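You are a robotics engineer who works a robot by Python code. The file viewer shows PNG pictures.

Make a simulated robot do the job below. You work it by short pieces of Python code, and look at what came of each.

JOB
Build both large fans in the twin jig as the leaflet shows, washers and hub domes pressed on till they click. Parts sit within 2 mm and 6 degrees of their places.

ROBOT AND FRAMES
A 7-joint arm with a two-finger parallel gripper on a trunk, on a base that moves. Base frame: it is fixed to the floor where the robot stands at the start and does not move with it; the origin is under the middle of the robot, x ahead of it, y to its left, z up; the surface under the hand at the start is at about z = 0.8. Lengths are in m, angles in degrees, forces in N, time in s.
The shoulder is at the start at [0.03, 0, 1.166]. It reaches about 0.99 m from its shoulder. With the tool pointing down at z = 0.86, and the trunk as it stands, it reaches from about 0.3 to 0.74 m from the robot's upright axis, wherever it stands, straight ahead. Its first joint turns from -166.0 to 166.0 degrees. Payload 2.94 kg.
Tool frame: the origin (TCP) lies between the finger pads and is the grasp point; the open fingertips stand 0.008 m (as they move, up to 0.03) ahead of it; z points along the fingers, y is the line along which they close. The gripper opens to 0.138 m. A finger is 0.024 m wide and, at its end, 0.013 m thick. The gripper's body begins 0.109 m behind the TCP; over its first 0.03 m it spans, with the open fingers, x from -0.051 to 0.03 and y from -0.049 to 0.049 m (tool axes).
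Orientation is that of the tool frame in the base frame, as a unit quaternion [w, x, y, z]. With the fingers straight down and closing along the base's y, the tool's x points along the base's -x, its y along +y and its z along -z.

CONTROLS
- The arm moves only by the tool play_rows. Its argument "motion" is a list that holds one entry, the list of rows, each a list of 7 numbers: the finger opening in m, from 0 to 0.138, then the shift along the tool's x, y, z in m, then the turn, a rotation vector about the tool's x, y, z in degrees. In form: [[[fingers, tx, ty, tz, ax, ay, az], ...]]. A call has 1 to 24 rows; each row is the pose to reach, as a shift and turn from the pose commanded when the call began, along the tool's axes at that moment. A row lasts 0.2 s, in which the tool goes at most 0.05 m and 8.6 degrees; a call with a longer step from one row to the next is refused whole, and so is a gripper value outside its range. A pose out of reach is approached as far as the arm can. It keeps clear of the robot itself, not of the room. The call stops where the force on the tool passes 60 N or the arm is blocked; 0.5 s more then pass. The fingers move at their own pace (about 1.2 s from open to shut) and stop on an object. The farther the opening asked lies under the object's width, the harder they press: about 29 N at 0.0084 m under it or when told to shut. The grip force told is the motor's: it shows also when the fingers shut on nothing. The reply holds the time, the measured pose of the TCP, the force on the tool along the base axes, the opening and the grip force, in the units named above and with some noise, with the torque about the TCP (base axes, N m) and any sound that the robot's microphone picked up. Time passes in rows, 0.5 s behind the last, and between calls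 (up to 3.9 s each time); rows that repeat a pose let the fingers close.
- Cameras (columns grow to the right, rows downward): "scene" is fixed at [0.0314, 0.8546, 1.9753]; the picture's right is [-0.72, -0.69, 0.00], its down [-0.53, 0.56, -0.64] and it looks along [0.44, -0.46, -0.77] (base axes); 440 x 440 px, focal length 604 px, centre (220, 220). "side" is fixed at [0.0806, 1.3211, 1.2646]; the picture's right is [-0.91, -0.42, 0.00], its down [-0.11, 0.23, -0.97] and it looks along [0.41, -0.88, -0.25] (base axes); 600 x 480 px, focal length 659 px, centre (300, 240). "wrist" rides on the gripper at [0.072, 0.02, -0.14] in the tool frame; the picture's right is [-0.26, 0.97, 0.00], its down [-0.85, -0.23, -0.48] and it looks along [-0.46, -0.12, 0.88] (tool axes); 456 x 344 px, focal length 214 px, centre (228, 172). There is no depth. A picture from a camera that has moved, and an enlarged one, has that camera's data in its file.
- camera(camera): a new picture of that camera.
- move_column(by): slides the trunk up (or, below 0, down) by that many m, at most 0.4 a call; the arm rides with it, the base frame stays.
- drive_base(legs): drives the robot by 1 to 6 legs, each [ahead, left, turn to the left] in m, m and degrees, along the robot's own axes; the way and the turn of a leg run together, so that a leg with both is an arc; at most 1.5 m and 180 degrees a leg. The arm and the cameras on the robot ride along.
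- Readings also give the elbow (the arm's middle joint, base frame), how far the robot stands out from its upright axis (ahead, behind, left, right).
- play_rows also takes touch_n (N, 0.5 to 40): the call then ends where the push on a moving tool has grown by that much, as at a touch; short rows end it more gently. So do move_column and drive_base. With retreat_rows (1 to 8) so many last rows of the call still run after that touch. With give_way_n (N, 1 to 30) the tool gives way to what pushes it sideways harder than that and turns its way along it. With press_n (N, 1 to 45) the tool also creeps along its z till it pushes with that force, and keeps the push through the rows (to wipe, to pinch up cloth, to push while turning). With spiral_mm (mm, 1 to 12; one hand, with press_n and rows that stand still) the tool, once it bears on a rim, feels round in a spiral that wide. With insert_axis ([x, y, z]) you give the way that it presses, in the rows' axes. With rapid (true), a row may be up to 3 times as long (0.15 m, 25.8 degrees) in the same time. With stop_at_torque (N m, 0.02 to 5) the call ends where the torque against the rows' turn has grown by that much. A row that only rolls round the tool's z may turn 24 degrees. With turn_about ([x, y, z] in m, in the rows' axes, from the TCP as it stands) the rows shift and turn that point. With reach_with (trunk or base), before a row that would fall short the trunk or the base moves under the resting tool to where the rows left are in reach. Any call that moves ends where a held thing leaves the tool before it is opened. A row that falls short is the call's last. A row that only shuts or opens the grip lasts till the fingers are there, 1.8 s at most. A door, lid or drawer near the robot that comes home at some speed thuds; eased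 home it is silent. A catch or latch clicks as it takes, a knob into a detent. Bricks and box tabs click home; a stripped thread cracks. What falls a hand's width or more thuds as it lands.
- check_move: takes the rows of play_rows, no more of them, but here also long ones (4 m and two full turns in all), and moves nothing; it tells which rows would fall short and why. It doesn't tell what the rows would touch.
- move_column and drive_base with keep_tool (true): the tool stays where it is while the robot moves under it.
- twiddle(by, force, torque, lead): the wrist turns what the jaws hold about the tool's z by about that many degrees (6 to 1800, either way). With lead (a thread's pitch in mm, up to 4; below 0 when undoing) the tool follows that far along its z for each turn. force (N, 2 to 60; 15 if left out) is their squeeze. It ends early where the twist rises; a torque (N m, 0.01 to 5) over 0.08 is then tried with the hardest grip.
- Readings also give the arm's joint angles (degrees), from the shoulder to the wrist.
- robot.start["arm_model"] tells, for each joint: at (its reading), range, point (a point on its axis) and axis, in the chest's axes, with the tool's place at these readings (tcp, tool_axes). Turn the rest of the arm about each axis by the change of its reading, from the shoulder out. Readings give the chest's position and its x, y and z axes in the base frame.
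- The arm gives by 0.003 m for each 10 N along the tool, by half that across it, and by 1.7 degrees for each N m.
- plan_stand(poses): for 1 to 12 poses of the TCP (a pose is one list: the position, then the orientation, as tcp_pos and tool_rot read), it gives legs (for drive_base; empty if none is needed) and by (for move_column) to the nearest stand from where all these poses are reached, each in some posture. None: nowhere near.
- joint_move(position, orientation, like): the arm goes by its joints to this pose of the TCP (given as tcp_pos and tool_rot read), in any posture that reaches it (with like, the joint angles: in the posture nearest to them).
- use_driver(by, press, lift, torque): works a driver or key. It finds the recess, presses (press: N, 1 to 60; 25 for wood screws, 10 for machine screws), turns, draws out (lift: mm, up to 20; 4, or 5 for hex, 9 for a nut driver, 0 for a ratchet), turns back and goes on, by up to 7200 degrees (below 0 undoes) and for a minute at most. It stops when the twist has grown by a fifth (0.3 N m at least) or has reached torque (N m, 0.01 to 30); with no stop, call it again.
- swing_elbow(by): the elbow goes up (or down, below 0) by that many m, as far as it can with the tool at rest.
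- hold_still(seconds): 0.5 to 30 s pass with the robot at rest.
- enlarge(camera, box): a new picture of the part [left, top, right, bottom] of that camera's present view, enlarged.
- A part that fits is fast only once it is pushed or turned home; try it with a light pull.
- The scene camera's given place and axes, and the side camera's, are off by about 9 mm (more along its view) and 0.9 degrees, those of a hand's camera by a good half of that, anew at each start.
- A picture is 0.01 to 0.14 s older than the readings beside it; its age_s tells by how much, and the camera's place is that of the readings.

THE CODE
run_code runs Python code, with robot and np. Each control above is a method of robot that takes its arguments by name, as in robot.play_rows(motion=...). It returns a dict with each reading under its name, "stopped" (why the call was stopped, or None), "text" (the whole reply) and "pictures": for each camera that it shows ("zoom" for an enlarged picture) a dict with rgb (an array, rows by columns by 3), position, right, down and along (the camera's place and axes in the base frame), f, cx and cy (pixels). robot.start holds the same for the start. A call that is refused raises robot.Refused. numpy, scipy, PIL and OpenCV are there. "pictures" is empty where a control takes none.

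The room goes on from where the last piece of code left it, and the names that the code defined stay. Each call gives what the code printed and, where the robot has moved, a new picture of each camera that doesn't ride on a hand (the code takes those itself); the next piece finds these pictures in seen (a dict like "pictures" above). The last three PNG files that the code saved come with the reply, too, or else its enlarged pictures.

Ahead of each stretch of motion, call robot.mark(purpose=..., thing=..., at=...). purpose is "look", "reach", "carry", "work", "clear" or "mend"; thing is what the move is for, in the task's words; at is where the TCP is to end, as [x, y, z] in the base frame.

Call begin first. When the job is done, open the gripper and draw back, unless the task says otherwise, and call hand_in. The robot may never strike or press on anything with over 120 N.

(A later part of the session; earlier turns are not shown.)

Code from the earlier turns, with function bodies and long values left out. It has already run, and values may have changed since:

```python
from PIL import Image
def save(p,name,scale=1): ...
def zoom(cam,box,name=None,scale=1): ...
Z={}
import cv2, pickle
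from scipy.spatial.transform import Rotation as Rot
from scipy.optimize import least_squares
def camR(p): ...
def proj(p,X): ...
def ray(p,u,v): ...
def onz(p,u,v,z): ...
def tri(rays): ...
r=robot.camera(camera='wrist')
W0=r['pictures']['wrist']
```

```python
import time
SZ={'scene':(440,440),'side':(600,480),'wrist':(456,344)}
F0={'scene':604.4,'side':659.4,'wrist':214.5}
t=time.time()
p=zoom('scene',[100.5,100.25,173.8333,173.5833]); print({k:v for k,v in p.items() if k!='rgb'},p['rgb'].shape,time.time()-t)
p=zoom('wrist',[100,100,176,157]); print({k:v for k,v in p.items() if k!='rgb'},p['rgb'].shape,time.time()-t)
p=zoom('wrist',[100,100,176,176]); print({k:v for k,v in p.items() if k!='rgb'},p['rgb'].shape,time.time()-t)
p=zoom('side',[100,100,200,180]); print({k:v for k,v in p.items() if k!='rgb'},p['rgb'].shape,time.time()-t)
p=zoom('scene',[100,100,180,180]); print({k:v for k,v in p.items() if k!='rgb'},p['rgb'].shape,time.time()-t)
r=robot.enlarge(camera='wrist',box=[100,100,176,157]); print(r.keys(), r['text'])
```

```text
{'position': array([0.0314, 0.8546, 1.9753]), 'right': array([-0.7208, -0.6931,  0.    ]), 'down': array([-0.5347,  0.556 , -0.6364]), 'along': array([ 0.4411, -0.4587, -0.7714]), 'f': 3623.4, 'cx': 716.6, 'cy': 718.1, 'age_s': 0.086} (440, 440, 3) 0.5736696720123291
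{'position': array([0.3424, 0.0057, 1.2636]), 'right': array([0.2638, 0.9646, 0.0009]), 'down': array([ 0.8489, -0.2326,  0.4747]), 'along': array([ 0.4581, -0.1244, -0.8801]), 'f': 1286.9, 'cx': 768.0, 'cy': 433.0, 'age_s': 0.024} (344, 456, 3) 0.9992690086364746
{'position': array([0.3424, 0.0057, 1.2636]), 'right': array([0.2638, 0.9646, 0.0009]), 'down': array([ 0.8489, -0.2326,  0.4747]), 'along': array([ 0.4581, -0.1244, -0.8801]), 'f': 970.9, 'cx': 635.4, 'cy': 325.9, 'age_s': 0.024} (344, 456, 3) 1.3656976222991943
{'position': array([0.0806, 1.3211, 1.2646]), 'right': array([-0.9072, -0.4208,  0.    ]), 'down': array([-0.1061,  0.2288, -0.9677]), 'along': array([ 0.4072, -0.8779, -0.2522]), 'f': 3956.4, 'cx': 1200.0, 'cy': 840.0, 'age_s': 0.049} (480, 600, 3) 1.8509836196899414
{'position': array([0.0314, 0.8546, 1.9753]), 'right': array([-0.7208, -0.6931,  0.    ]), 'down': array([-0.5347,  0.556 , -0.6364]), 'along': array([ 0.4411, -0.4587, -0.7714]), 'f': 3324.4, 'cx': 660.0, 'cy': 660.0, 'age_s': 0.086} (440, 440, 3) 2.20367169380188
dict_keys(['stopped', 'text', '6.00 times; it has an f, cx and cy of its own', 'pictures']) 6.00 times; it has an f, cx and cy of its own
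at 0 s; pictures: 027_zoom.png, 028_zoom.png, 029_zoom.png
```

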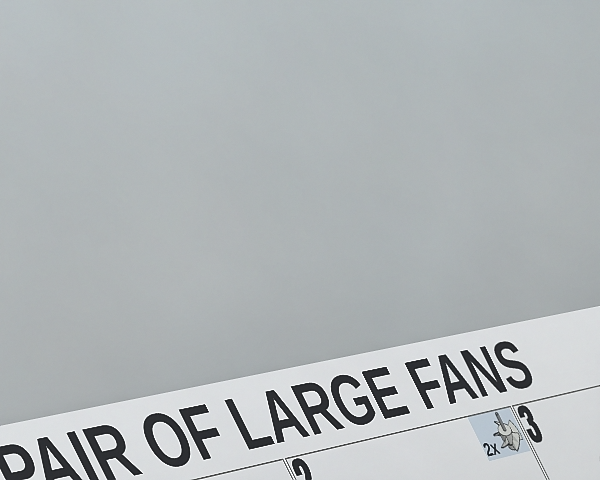

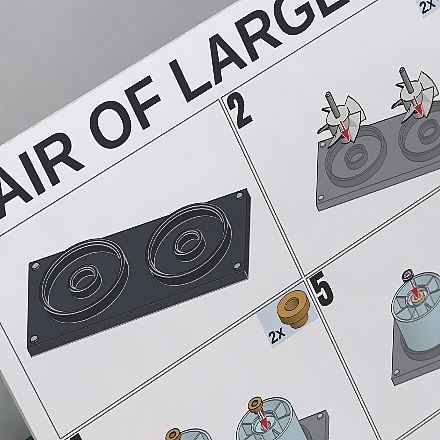

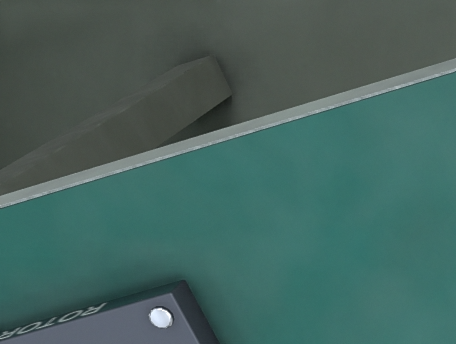

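```python
F0={'scene':3324.4/5.5,'side':3956.4/6,'wrist':1286.9/6}
def mosaic(cam,box=None):
    W,H=SZ[cam]; tw,th=W/6,H/6
    if box is None: box=[0,0,W,H]
    box=[max(0,box[0]),max(0,box[1]),min(W,box[2]),min(H,box[3])]
    can=np.zeros((H*6,W*6,3),np.uint8)
    nx=max(1,int(np.ceil((box[2]-box[0]-tw)/(tw-1)))+1); ny=max(1,int(np.ceil((box[3]-box[1]-th)/(th-1)))+1)
    xs=np.linspace(box[0],box[2]-tw,nx) if nx>1 else [(box[0]+box[2]-tw)/2]
    ys=np.linspace(box[1],box[3]-th,ny) if ny>1 else [(box[1]+box[3]-th)/2]
    f=F0[cam]*6
    for y in ys:
        for x in xs:
            x=float(np.clip(x,0,W-tw)); y=float(np.clip(y,0,H-th))
            p=robot.enlarge(camera=cam,box=[x,y,min(W,x+tw),min(H,y+th)])['pictures']['zoom']
            s=f/p['f']
            M=np.array([[s,0,W*3+s*(0.5-p['cx'])-0.5],[0,s,H*3+s*(0.5-p['cy'])-0.5]])
            x0=max(0,int(np.ceil(M[0,2]))+1);y0=max(0,int(np.ceil(M[1,2]))+1)
            x1=min(W*6,int(M[0,2]+s*(W-1)));y1=min(H*6,int(M[1,2]+s*(H-1)))
            M[0,2]-=x0;M[1,2]-=y0
            can[y0:y1,x0:x1]=cv2.warpAffine(np.asarray(p['rgb'],np.uint8),M,(x1-x0,y1-y0),flags=cv2.INTER_CUBIC,borderMode=cv2.BORDER_REPLICATE)
    q={k:p[k] for k in ['position','right','down','along']}; q.update(rgb=can,f=f,cx=W*3.,cy=H*3.,cam=cam)
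    return q
def crop(p,box,name,scale=None,pts=None,grid=True,lines=None):
    x0,y0,x1,y1=[int(round(b)) for b in box]
    H,W=p['rgb'].shape[:2]; x0=max(x0,0);y0=max(y0,0);x1=min(x1,W);y1=min(y1,H)
    if scale is None: scale=1000/max(x1-x0,y1-y0)
    im=cv2.resize(np.ascontiguousarray(p['rgb'][y0:y1,x0:x1]),None,fx=scale,fy=scale,interpolation=cv2.INTER_CUBIC if scale>1 else cv2.INTER_AREA)
    if grid:
        span=max(x1-x0,y1-y0); st=200 if span>1200 else 100 if span>500 else 50 if span>200 else 20
        for x in range((x0//st+1)*st,x1,st):
            X=int((x-x0)*scale); cv2.line(im,(X,0),(X,10),(255,255,0),1); cv2.putText(im,str(x),(X-15,24),0,0.45,(255,0,255),1,cv2.LINE_AA)
        for y in range((y0//st+1)*st,y1,st):
            Y=int((y-y0)*scale); cv2.line(im,(0,Y),(10,Y),(255,255,0),1); cv2.putText(im,str(y),(12,Y+5),0,0.45,(255,0,255),1,cv2.LINE_AA)
    if pts is not None:
        for u,v in np.atleast_2d(pts):
            if np.isfinite(u) and abs(u)<1e5 and abs(v)<1e5: cv2.circle(im,(int(((u-x0)*scale-0.5)*16),int(((v-y0)*scale-0.5)*16)),20,(255,0,0),-1,cv2.LINE_AA,4)
    if name: Image.fromarray(im).save(name)
    return im
t=time.time()
S0=mosaic('scene');D0=mosaic('side');W0=mosaic('wrist')
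print(time.time()-t)
crop(S0,[0,0,2640,2640],'a.png',0.5);crop(D0,[0,0,3600,2880],'b.png',0.4);crop(W0,[0,0,2736,2064],'c.png',0.5)
```

```text
59.6926646232605
at 0 s; pictures: a.png, b.png, c.png
```

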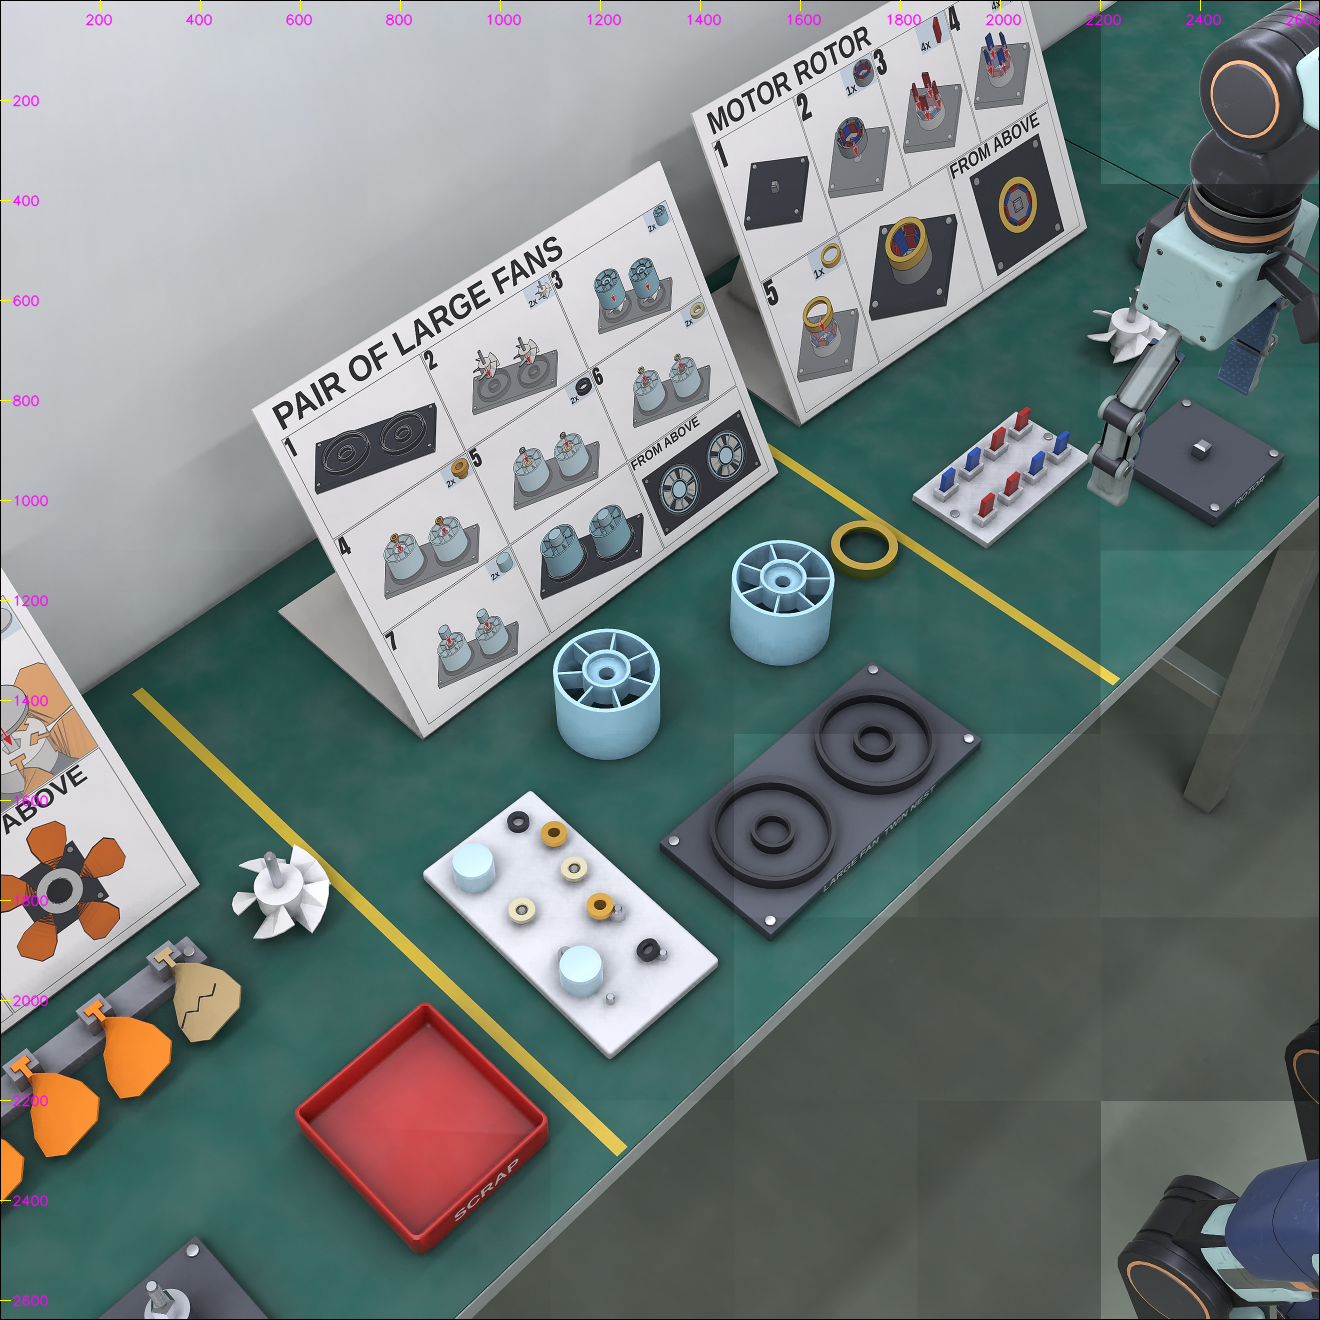

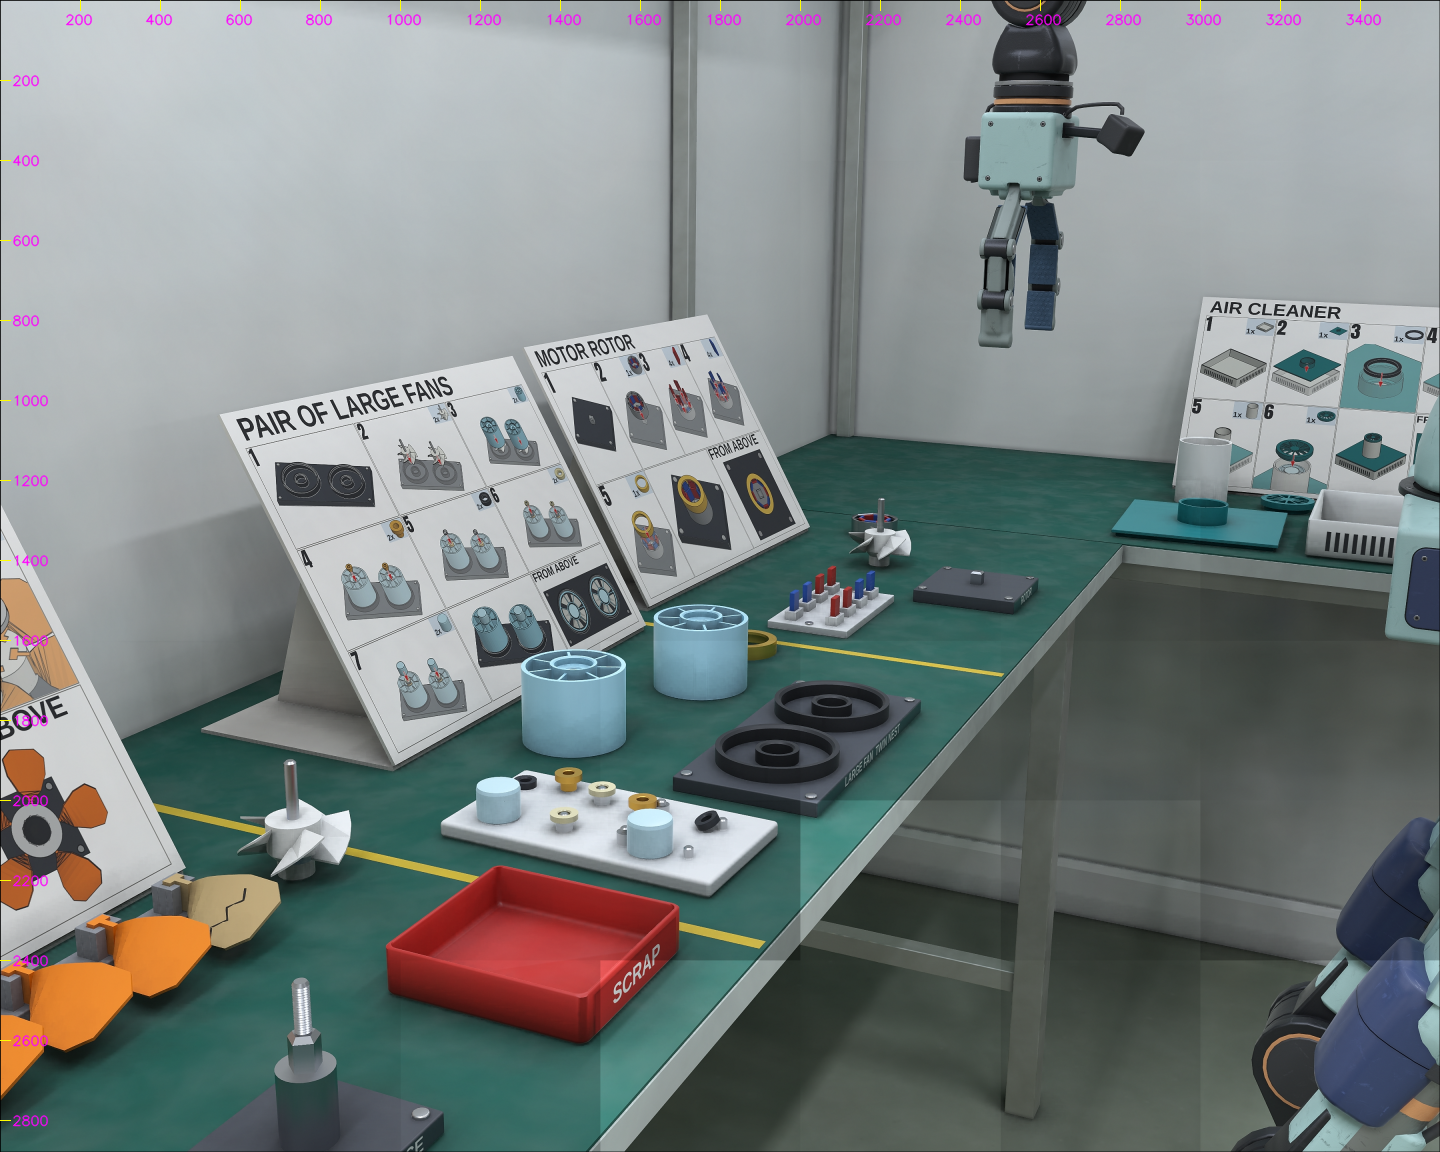

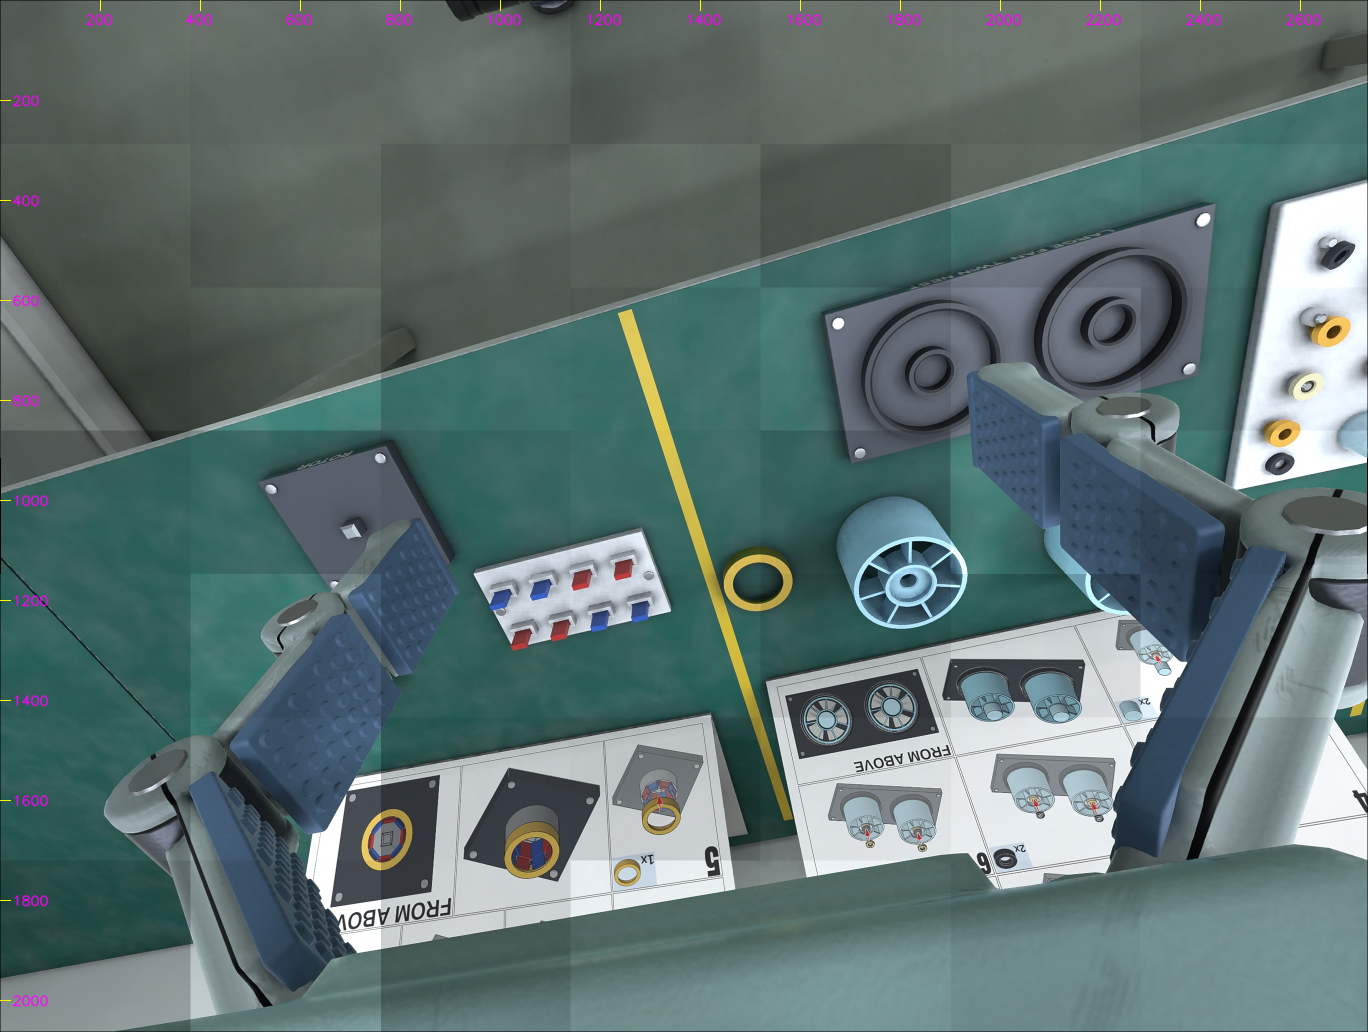

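```python
def sheet(p,pts,name,half=20,sc=6,cols=5):
    ims=[]
    for k,(u,v) in pts.items():
        M=np.array([[sc,0,half*sc-sc*(u-0.5)-0.5],[0,sc,half*sc-sc*(v-0.5)-0.5]],float)
        im=cv2.warpAffine(p['rgb'],M,(2*half*sc,2*half*sc),flags=cv2.INTER_CUBIC)
        c=half*sc
        for d in range(-half,half+1,5):
            cv2.line(im,(c+d*sc,0),(c+d*sc,5),(255,255,0),1);cv2.line(im,(0,c+d*sc),(5,c+d*sc),(255,255,0),1)
        cv2.line(im,(c-8,c),(c+8,c),(255,0,0),1);cv2.line(im,(c,c-8),(c,c+8),(255,0,0),1)
        cv2.putText(im,'%s %.1f %.1f'%(k,u,v),(8,20),0,0.45,(255,0,255),1,cv2.LINE_AA)
        ims.append(im)
    while len(ims)%cols: ims.append(np.zeros_like(ims[0]))
    Image.fromarray(np.vstack([np.hstack(ims[i:i+cols]) for i in range(0,len(ims),cols)])).save(name)
ps={'Jfl':(1347,1682),'Jnl':(1540,1841),'Jnr':(1937,1477),'Jfr':(1746,1339),'Rfr':(2373,806),'Rnr':(2547,906),'Rnl':(2429,1014),'M1':(1910,1028),'P1':(384,2500),'H1':(2319,504),'H2':(2438,568),'H3':(2290,613),'H4':(2405,678),'Ltl':(504,820),'Ltr':(1320,322),'Lil':(857,1449),'Lir':(1536,942),'Ktl':(1382,226),'Y1':(2240,1358),'Y2':(1254,2296)}
pd_={'Jfl':(1716,1931),'Jnl':(2027,1989),'Jnr':(2273,1748),'Rfr':(2369,1419),'Rnr':(2581,1441),'Rnl':(2522,1495),'Rfl':(2306,1468),'M1':(2023,1557),'P1':(1052,2781),'H1':(2477,309),'H2':(2607,310),'H3':(2469,445),'H4':(2599,448),'Ltl':(551,1036),'Ltr':(1283,890),'Lil':(996,1882),'Lir':(1597,1553),'Ktl':(1312,867),'Y1':(2510,1685),'Y2':(1914,2354)}
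pw={'Jfl':(2379,738),'Jnl':(2406,438),'Jnr':(1676,647),'Jfr':(1720,906),'Rnr':(542,978),'Rnl':(760,916),'M1':(1298,1151),'Lir':(1552,1372),'Y1':(1236,626)}
sheet(S0,ps,'a.png');sheet(D0,pd_,'b.png');sheet(W0,pw,'c.png')
```

```text
at 0 s; pictures: a.png, b.png, c.png
```

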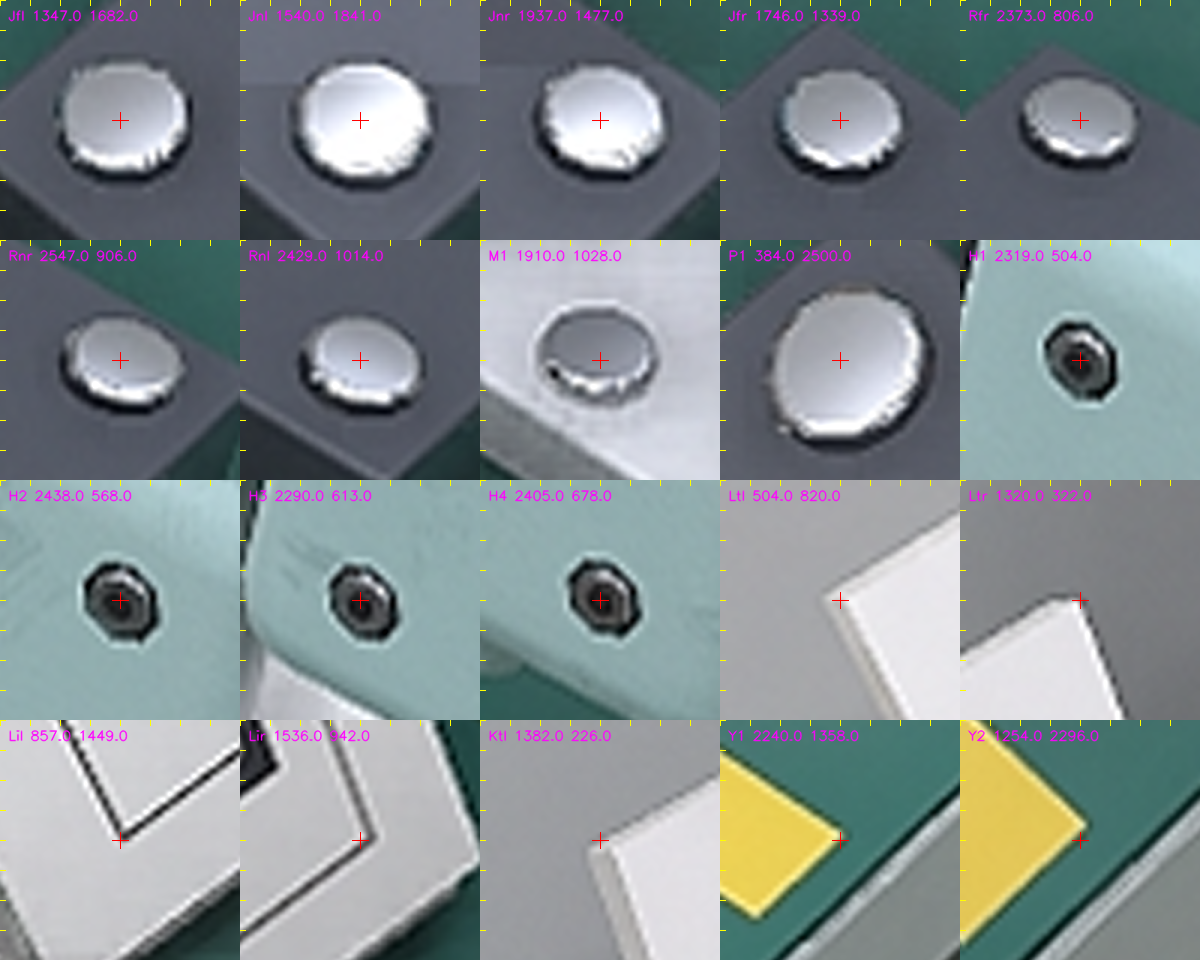

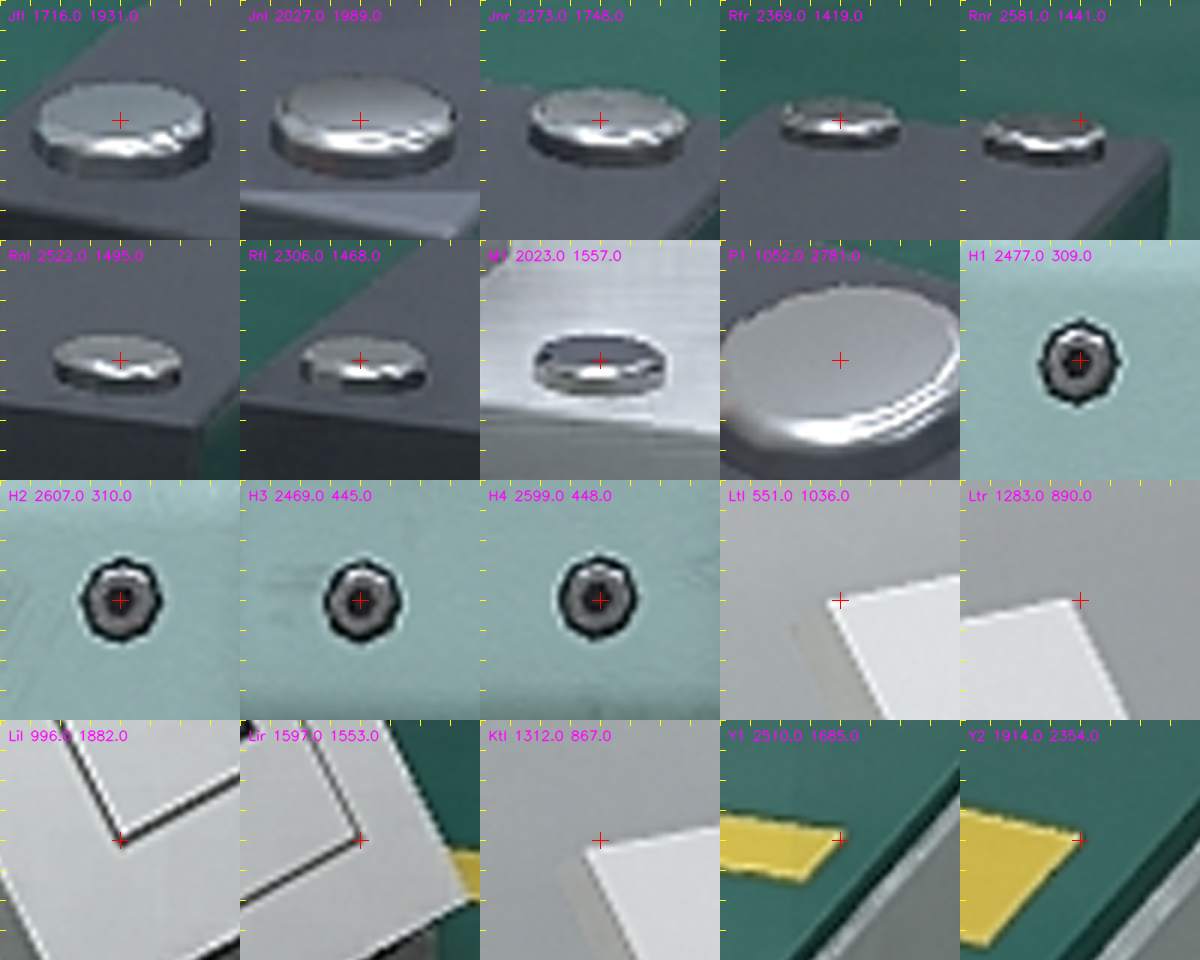

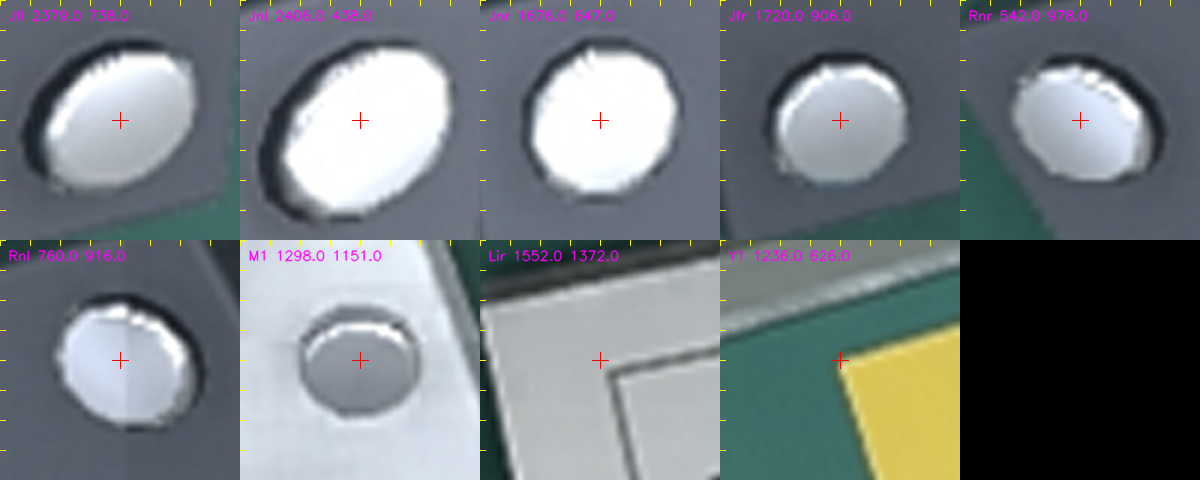

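```python
os_={'Jfl':(.7,-1.7),'Jnl':(.7,-1.3),'Jnr':(.5,-1.7),'Jfr':(.5,-1.2),'Rfr':(.3,-1.2),'Rnr':(.8,-1),'Rnl':(.8,-.8),'M1':(-.3,-2.7),'P1':(.8,-.5),'H1':(.1,.1),'H2':(.1,.2),'H3':(.5,.5),'H4':(.6,-.3),'Ltl':(.5,.3),'Ltr':(-.5,.3),'Lil':(.7,-.5),'Lir':(2.3,0),'Ktl':(1.3,1.7),'Y1':(.5,-.8),'Y2':(1.3,-2.7)}
od={'Jfl':(.3,-1.7),'Jnl':(.7,-2.3),'Jnr':(1.5,-1.7),'Rfr':(0,-1.5),'Rnr':(-6,.8),'Rnl':(-.3,-1.7),'M1':(.1,-1.5),'P1':(0,-1.2),'H1':(-.2,.3),'H2':(.2,0),'H3':(.3,.2),'H4':(-.3,-.5),'Ltl':(-2.2,.2),'Ltr':(-1.7,-.3),'Lil':(.5,.5),'Lir':(0,.2),'Ktl':(-2.8,1.7),'Y1':(.8,-1.5),'Y2':(.3,-1)}
ow={'Jfl':(.3,.7),'Jnl':(1.5,1.8),'Jnr':(.8,.8),'Jfr':(.5,1.3),'Rnr':(-.7,1.3),'Rnl':(0,1.7),'M1':(0,2.3),'Lir':(1.8,2.5),'Y1':(-.7,.2)}
def q2R(q): return Rot.from_quat([q[1],q[2],q[3],q[0]]).as_matrix()
def R2q(R): q=Rot.from_matrix(R).as_quat(); return [float(q[3]),float(q[0]),float(q[1]),float(q[2])]
print(robot.start['tcp_pos'],robot.start['tool_rot'])
# repeated wrist picture poses: noise?
for i in range(4):
    r=robot.camera(camera='wrist'); p=r['pictures']['wrist']; print(p['position'],p['right'],p['along'],[k for k in r])
T0=(np.array(robot.start['tcp_pos']),q2R(robot.start['tool_rot']))
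print((W0['position']-T0[0])@T0[1], camR(W0)@T0[1])
```

```text
[0.4139, -0.0145, 1.1222] [0.0, 0.001, 1.0, 0.0]
[0.3424 0.0057 1.2636] [0.2638 0.9646 0.0009] [ 0.4581 -0.1244 -0.8801] ['stopped', 'text', 'taken', 'pictures']
[0.3424 0.0057 1.2636] [0.2638 0.9646 0.0009] [ 0.4581 -0.1244 -0.8801] ['stopped', 'text', 'taken', 'pictures']
[0.3424 0.0057 1.2636] [0.2638 0.9646 0.0009] [ 0.4581 -0.1244 -0.8801] ['stopped', 'text', 'taken', 'pictures']
[0.3424 0.0057 1.2636] [0.2638 0.9646 0.0009] [ 0.4581 -0.1244 -0.8801] ['stopped', 'text', 'taken', 'pictures']
[ 0.0715  0.0201 -0.1414] [[-0.2619  0.9651 -0.0009]
 [-0.8493 -0.2309 -0.4747]
 [-0.4583 -0.1235  0.8801]]
at 0 s; pictures: none, as the robot has not moved
```

```python
RD=np.diag([-1.,1,-1])
az=np.radians(15.3); el=np.radians(28.38)
_al=np.array([-np.sin(el)*np.cos(az),-np.sin(el)*np.sin(az),np.cos(el)]); _r=np.array([-np.sin(az),np.cos(az),0])
MNT_R=np.array([_r,np.cross(_al,_r),_al]); MNT_P=np.array([0.072,0.0197,-0.1403])
def toolpose(wp):
    R=camR(wp).T@MNT_R
    return np.array(wp['position'])-R@MNT_P,R
POSES=[toolpose(W0)]; print(POSES[0]); W0['T']=POSES[0]
OBS=[]
for k in os_: OBS.append(('scene',0,k,ps[k][0]+os_[k][0],ps[k][1]+os_[k][1],.5))
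for k in od: OBS.append(('side',0,k,pd_[k][0]+od[k][0],pd_[k][1]+od[k][1],.5))
for k in ow: OBS.append(('wrist',0,k,pw[k][0]+ow[k][0],pw[k][1]+ow[k][1],.6))
NOM={'scene':(np.array(S0['position']),camR(S0)),'side':(np.array(D0['position']),camR(D0)),'wrist':(MNT_P,MNT_R)}
CAL={c:np.zeros(6) for c in NOM}
def campose(cam,T=None,cal=None):
    cal=CAL if cal is None else cal
    P,R=NOM[cam]; d=cal[cam]
    P=P+d[:3]; R=Rot.from_rotvec(d[3:]).as_matrix()@R
    if cam=='wrist': P=T[0]+T[1]@P; R=R@T[1].T
    return P,R
def C(p):
    P,R=campose(p['cam'],p.get('T')); q=dict(p); q.update(position=P,right=R[0],down=R[1],along=R[2]); return q
def pj(cam,PR,X):
    c=PR[1]@(X-PR[0]); return np.array(SZ[cam])*3+F0[cam]*6*c[:2]/c[2]
LM={}
EXTRA=[]
def extra0(L):
    r=[]
    zs=[L[k][2] for k in ['Jfl','Jnl','Jnr','Jfr']]; r+=[(z-np.mean(zs))/1e-4 for z in zs]
    zs=[L[k][2] for k in ['Rfr','Rnr','Rnl']]; r+=[(z-np.mean(zs))/1e-4 for z in zs]
    r+=[(L['Y1'][2]-L['Y2'][2])/1e-4]
    r+=[(L['H1'][2]-L['H2'][2])/2e-4,(L['H3'][2]-L['H4'][2])/2e-4,(L['H1'][0]-L['H3'][0])/2e-4,(L['H2'][0]-L['H4'][0])/2e-4]
    ys=[L[k][1] for k in ['H1','H2','H3','H4']]; r+=[(z-np.mean(ys))/2e-4 for z in ys]
    return r
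EXTRA.append(extra0)
PSIG=(1.5e-4,np.radians(0.02))
DP={}
def BA(verbose=True):
    names=sorted({o[2] for o in OBS})
    for n in names:
        if n not in LM:
            rs=[]
            for cam,i,k,u,v,s in OBS:
                if k==n:
                    P,R=campose(cam,POSES[i]); d=R.T@np.array([(u-SZ[cam][0]*3)/F0[cam]/6,(v-SZ[cam][1]*3)/F0[cam]/6,1]); d/=np.linalg.norm(d)
                    if n[0]=='H': P=(P-POSES[i][0])@POSES[i][1]; d=d@POSES[i][1]
                    rs.append((P,d))
            LM[n]=tri(rs)[0] if len(rs)>1 else rs[0][0]+rs[0][1]*0.15
    cams=list(NOM); used=sorted({o[1] for o in OBS})
    x0=np.concatenate([CAL[c] for c in cams]+[LM[n] for n in names]+[DP.get(i,np.zeros(6)) for i in used])
    nb=18+3*len(names)
    def unpack(x): return {c:x[6*i:6*i+6] for i,c in enumerate(cams)},{n:x[18+3*i:21+3*i] for i,n in enumerate(names)},{k:x[nb+6*i:nb+6*i+6] for i,k in enumerate(used)}
    def res(x):
        cal,L,dp=unpack(x); r=[]
        Ts={i:(POSES[i][0]+dp[i][:3],Rot.from_rotvec(dp[i][3:]).as_matrix()@POSES[i][1]) for i in used}
        cp={}
        for cam,i,k,u,v,s in OBS:
            key=(cam,i if cam=='wrist' else 0)
            if key not in cp: cp[key]=campose(cam,Ts[i],cal)
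            X=L[k] if k[0]!='H' else Ts[i][0]+Ts[i][1]@L[k]
            r+=list((pj(cam,cp[key],X)-(u,v))/s)
        for c in cams:
            k=0.55 if c=='wrist' else 1
            r+=list(cal[c][:3]/(0.007*k))+list(cal[c][3:]/np.radians(0.6*k))
        for i in used: r+=list(dp[i][:3]/PSIG[0])+list(dp[i][3:]/PSIG[1])
        for e in EXTRA: r+=e(L)
        return np.array(r)
    s=least_squares(res,x0,x_scale=1e-3,loss='soft_l1',f_scale=2.)
    cal,L,dp=unpack(s.x); CAL.update(cal); LM.update(L); DP.update(dp)
    rr=s.fun[:2*len(OBS)].reshape(-1,2)
    sd=np.sqrt(np.diag(np.linalg.pinv(s.jac.T@s.jac)))
    print('rms',np.sqrt((rr**2).mean()),'worst',[(OBS[i][:3],rr[i].round(1)) for i in np.argsort(-np.abs(rr).max(1))[:4]])
    for i,c in enumerate(cams): print(c,cal[c][:3]*1e3,np.degrees(cal[c][3:]),'sd',sd[6*i:6*i+3]*1e3)
    if verbose:
        for i,n in enumerate(names): print(n,LM[n],(sd[18+3*i:21+3*i]*1e3).round(2))
        for i in used: print(i,dp[i][:3]*1e3,np.degrees(dp[i][3:]))
BA()
crop(D0,[2420,560,2680,890],'a.png');crop(S0,[2160,560,2620,1020],'b.png');crop(W0,[1900,680,2400,1100],'c.png')
```

```text
(array([ 0.4143, -0.0138,  1.1232]), array([[-1.    , -0.0001, -0.0004],
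       [-0.0001,  1.    ,  0.0011],
       [ 0.0004,  0.0011, -1.    ]]))
rms 44.616413870885985 worst [(('scene', 0, 'P1'), array([437.1,   1.2])), (('side', 0, 'P1'), array([-1.8, -0.5])), (('scene', 0, 'Y2'), array([-1. , -0.7])), (('scene', 0, 'Jfl'), array([-0.9, -1. ]))]
scene [-3.0392  3.087   3.9885] [0.7196 0.9309 0.7302] sd [3.7723 4.2972 4.6369]
side [ 1.725  -4.676  -2.1243] [ 0.3197 -0.3964  0.6389] sd [4.4548 5.7122 3.2668]
wrist [-0.3812  0.4298  0.5265] [ 0.4154  0.1354 -0.3265] sd [3.417  3.6843 3.2202]
H1 [-0.0187  0.0512 -0.1652] [3.53 3.71 3.16]
H2 [ 0.0232  0.0511 -0.1652] [3.46 3.7  3.16]
H3 [-0.0188  0.0511 -0.1233] [3.53 3.7  3.21]
H4 [ 0.0232  0.0511 -0.1233] [3.46 3.7  3.2 ]
Jfl [0.5627 0.3168 0.8147] [3.65 3.37 4.29]
Jfr [0.5641 0.083  0.8147] [3.82 3.7  4.28]
Jnl [0.4627 0.3162 0.8147] [3.44 3.27 4.28]
Jnr [0.4642 0.0824 0.8147] [3.61 3.61 4.28]
Ktl [ 0.9548 -0.1001  1.0657] [5.15 4.75 3.7 ]
Lil [0.7811 0.376  0.8123] [4.27 3.67 4.36]
Lir [ 0.7812 -0.0256  0.812 ] [4.53 4.25 4.37]
Ltl [0.9269 0.3858 1.0658] [4.76 3.92 3.67]
Ltr [ 0.9271 -0.034   1.0658] [4.98 4.51 3.69]
M1 [ 0.6303 -0.1045  0.8107] [4.2  4.29 4.34]
P1 [0.5294 0.709  0.7692] [3.72 3.7  4.46]
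Rfr [ 0.564  -0.3602  0.8166] [4.51 5.24 4.31]
Rnl [ 0.4695 -0.2667  0.8166] [4.14 4.78 4.31]
Rnr [ 0.4701 -0.3608  0.8166] [4.33 5.19 4.31]
Y1 [ 0.4191 -0.0625  0.8009] [3.73 3.99 4.32]
Y2 [0.4155 0.5102 0.8009] [3.38 3.27 4.32]
0 [ 0.0006  0.0007 -0.0008] [-0.0006 -0.0013 -0.0009]
at 0 s; pictures: a.png, b.png, c.png
```

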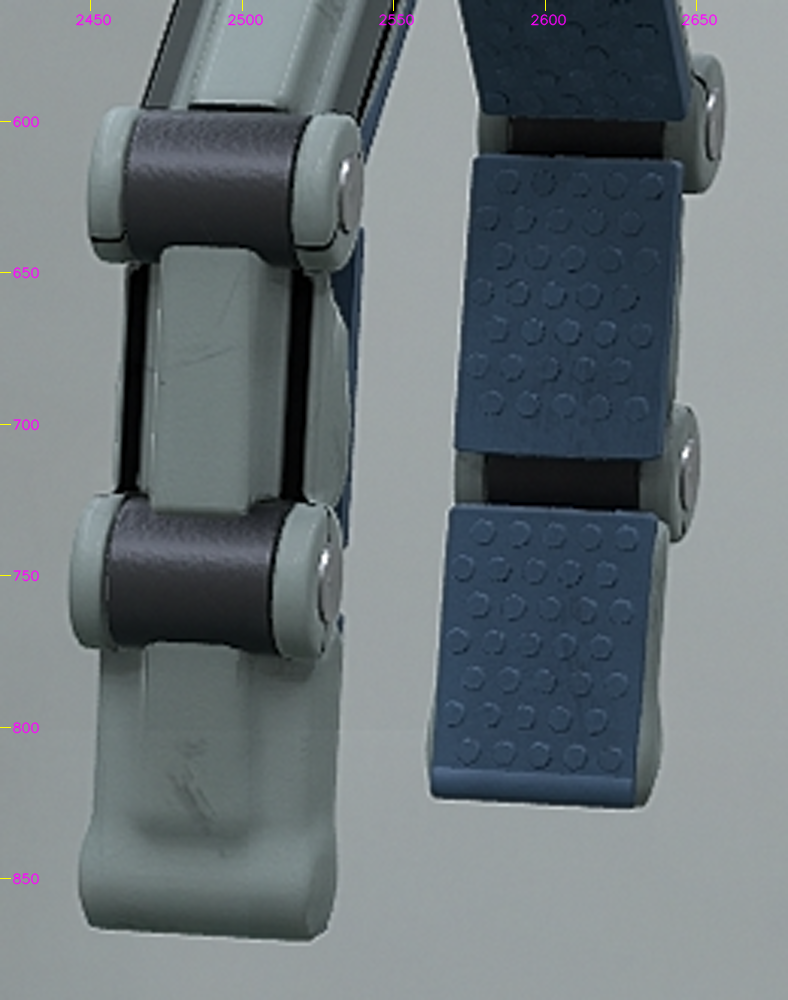

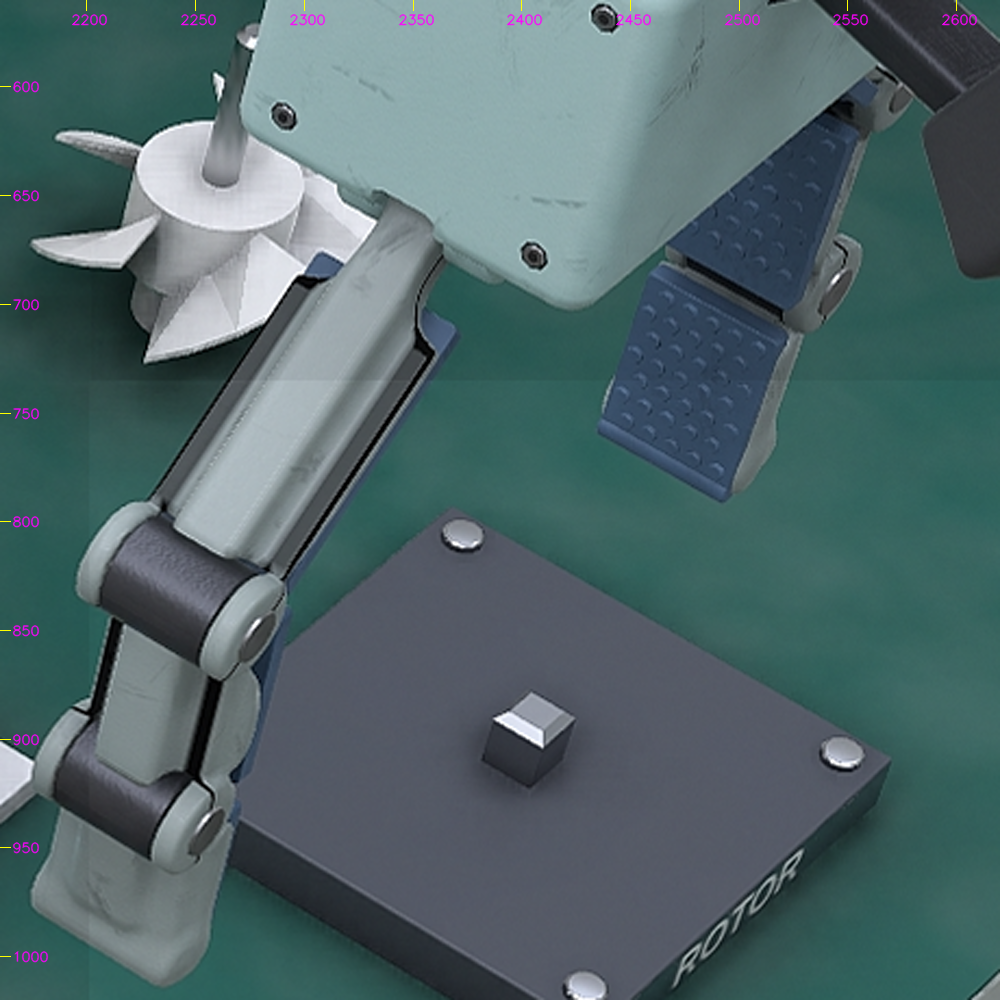

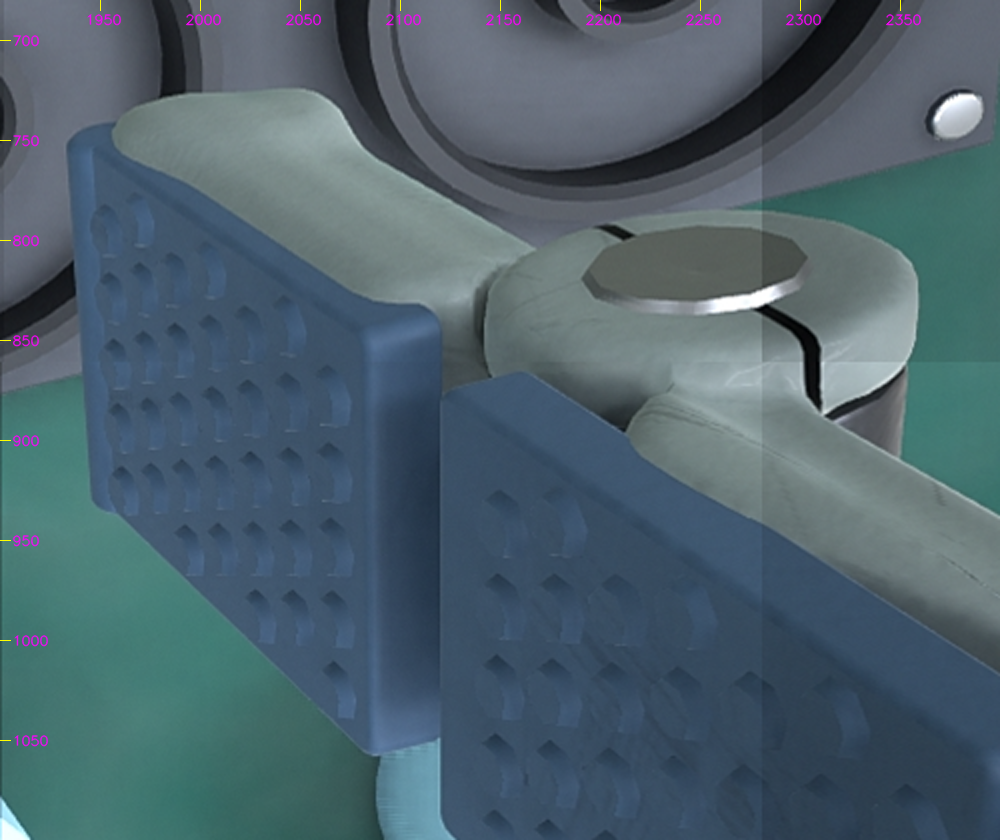

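```python
OBS[:]=[o for o in OBS if o[2]!='P1']; LM.pop('P1')
sheet(W0,{'dp':(2248,813),'dm':(594,1224),'pm':(314,1544),'pp':(2660,1026)},'a.png',half=110,sc=2,cols=2)
OBS+= [('side',0,'Hdp',2529.2,752.1,.8),('side',0,'Hpp',2535.5,623.4,.8),('side',0,'Hdm',2647.7,715.8,.8),('side',0,'Hpm',2656,600.9,.8),
('scene',0,'Hdp',2256.1,941.8,.7),('scene',0,'Hpp',2280.1,853.0,.7),('scene',0,'Hdm',2545.5,692.5,.7),
('wrist',0,'Hdp',2248,813,2),('wrist',0,'Hdm',594,1224,3),('wrist',0,'Hpm',314,1544,3),
('side',0,'Ht1',2420+431/3.03,560+797/3.03,1.5),('side',0,'Ht2',2420+637/3.03,560+806/3.03,1.5),('scene',0,'Ht1',2160+598/2.174,560+432/2.174,1.5),('scene',0,'Ht2',2160+724/2.174,560+502/2.174,1.5)]
def extra1(L):
    r=[(L['H1'][0]+L['H2'][0])/4e-4]
    for a,b in [('Hdp','Hdm'),('Hpp','Hpm')]:
        r+=[(L[a][0]-L[b][0])/2e-4,(L[a][1]+L[b][1])/3e-4,(L[a][2]-L[b][2])/3e-4]
    r+=[(L['Ht1'][0]+L['Ht2'][0])/8e-4,(L['Ht1'][2]+L['Ht2'][2]-2*0.0075)/2e-3]
    return r
EXTRA.append(extra1)
BA()
```

```text
rms 0.29953971490920545 worst [(('scene', 0, 'Hpp'), array([-1. , -0.9])), (('side', 0, 'Hpp'), array([0.9, 0.3])), (('scene', 0, 'Y1'), array([ 0.3, -0.7])), (('side', 0, 'Ht2'), array([-0.7, -0.1]))]
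scene [0.4524 1.4271 8.0234] [0.8384 0.9024 0.5949] sd [2.1529 3.6069 3.6467]
side [ 5.6177 -3.2222 -1.5547] [ 0.3427 -0.5119  0.6117] sd [2.2842 5.2418 1.4388]
wrist [-0.8171 -1.7706  1.5213] [ 0.5581  0.1006 -0.4986] sd [0.4143 0.3602 1.1603]
H1 [-0.021   0.0482 -0.1654] [0.22 0.45 1.18]
H2 [ 0.021   0.0482 -0.1654] [0.22 0.45 1.18]
H3 [-0.021   0.0482 -0.1234] [0.24 0.44 1.11]
H4 [ 0.021   0.0482 -0.1234] [0.23 0.45 1.11]
Hdm [ 0.0132 -0.0828 -0.0301] [0.31 0.43 1.05]
Hdp [ 0.0132  0.0828 -0.0299] [0.3  0.42 1.04]
Hpm [ 0.0132 -0.0838 -0.07  ] [0.31 0.52 1.06]
Hpp [ 0.0133  0.0838 -0.0699] [0.29 0.51 1.06]
Ht1 [-0.012  -0.0702  0.0077] [0.47 1.09 1.05]
Ht2 [ 0.0121 -0.07    0.0073] [0.47 1.1  1.05]
Jfl [0.5656 0.3151 0.8138] [1.05 1.37 1.67]
Jfr [0.5664 0.0809 0.8138] [0.97 0.62 1.67]
Jnl [0.4653 0.3147 0.8138] [0.87 1.35 1.66]
Jnr [0.4663 0.0805 0.8138] [0.73 0.56 1.66]
Ktl [ 0.9576 -0.1036  1.0652] [2.22 1.11 1.34]
Lil [0.7847 0.3739 0.8114] [1.73 1.69 1.76]
Lir [ 0.7837 -0.0283  0.811 ] [1.64 0.78 1.75]
Ltl [0.9315 0.3828 1.0653] [2.15 1.75 1.31]
Ltr [ 0.9301 -0.0374  1.0652] [2.1  0.97 1.32]
M1 [ 0.6322 -0.1069  0.8097] [1.13 0.75 1.71]
Rfr [ 0.565  -0.3621  0.8158] [1.07 1.67 1.68]
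Rnl [ 0.4706 -0.2686  0.8158] [0.79 1.23 1.67]
Rnr [ 0.471  -0.3626  0.8158] [0.85 1.61 1.67]
Y1 [ 0.4207 -0.0643  0.8   ] [0.71 0.52 1.7 ]
Y2 [0.4185 0.5092 0.8   ] [1.03 2.08 1.71]
0 [-0.0026  0.0008 -0.0025] [-0.0037 -0.0013  0.0004]
at 0 s; pictures: a.png
```

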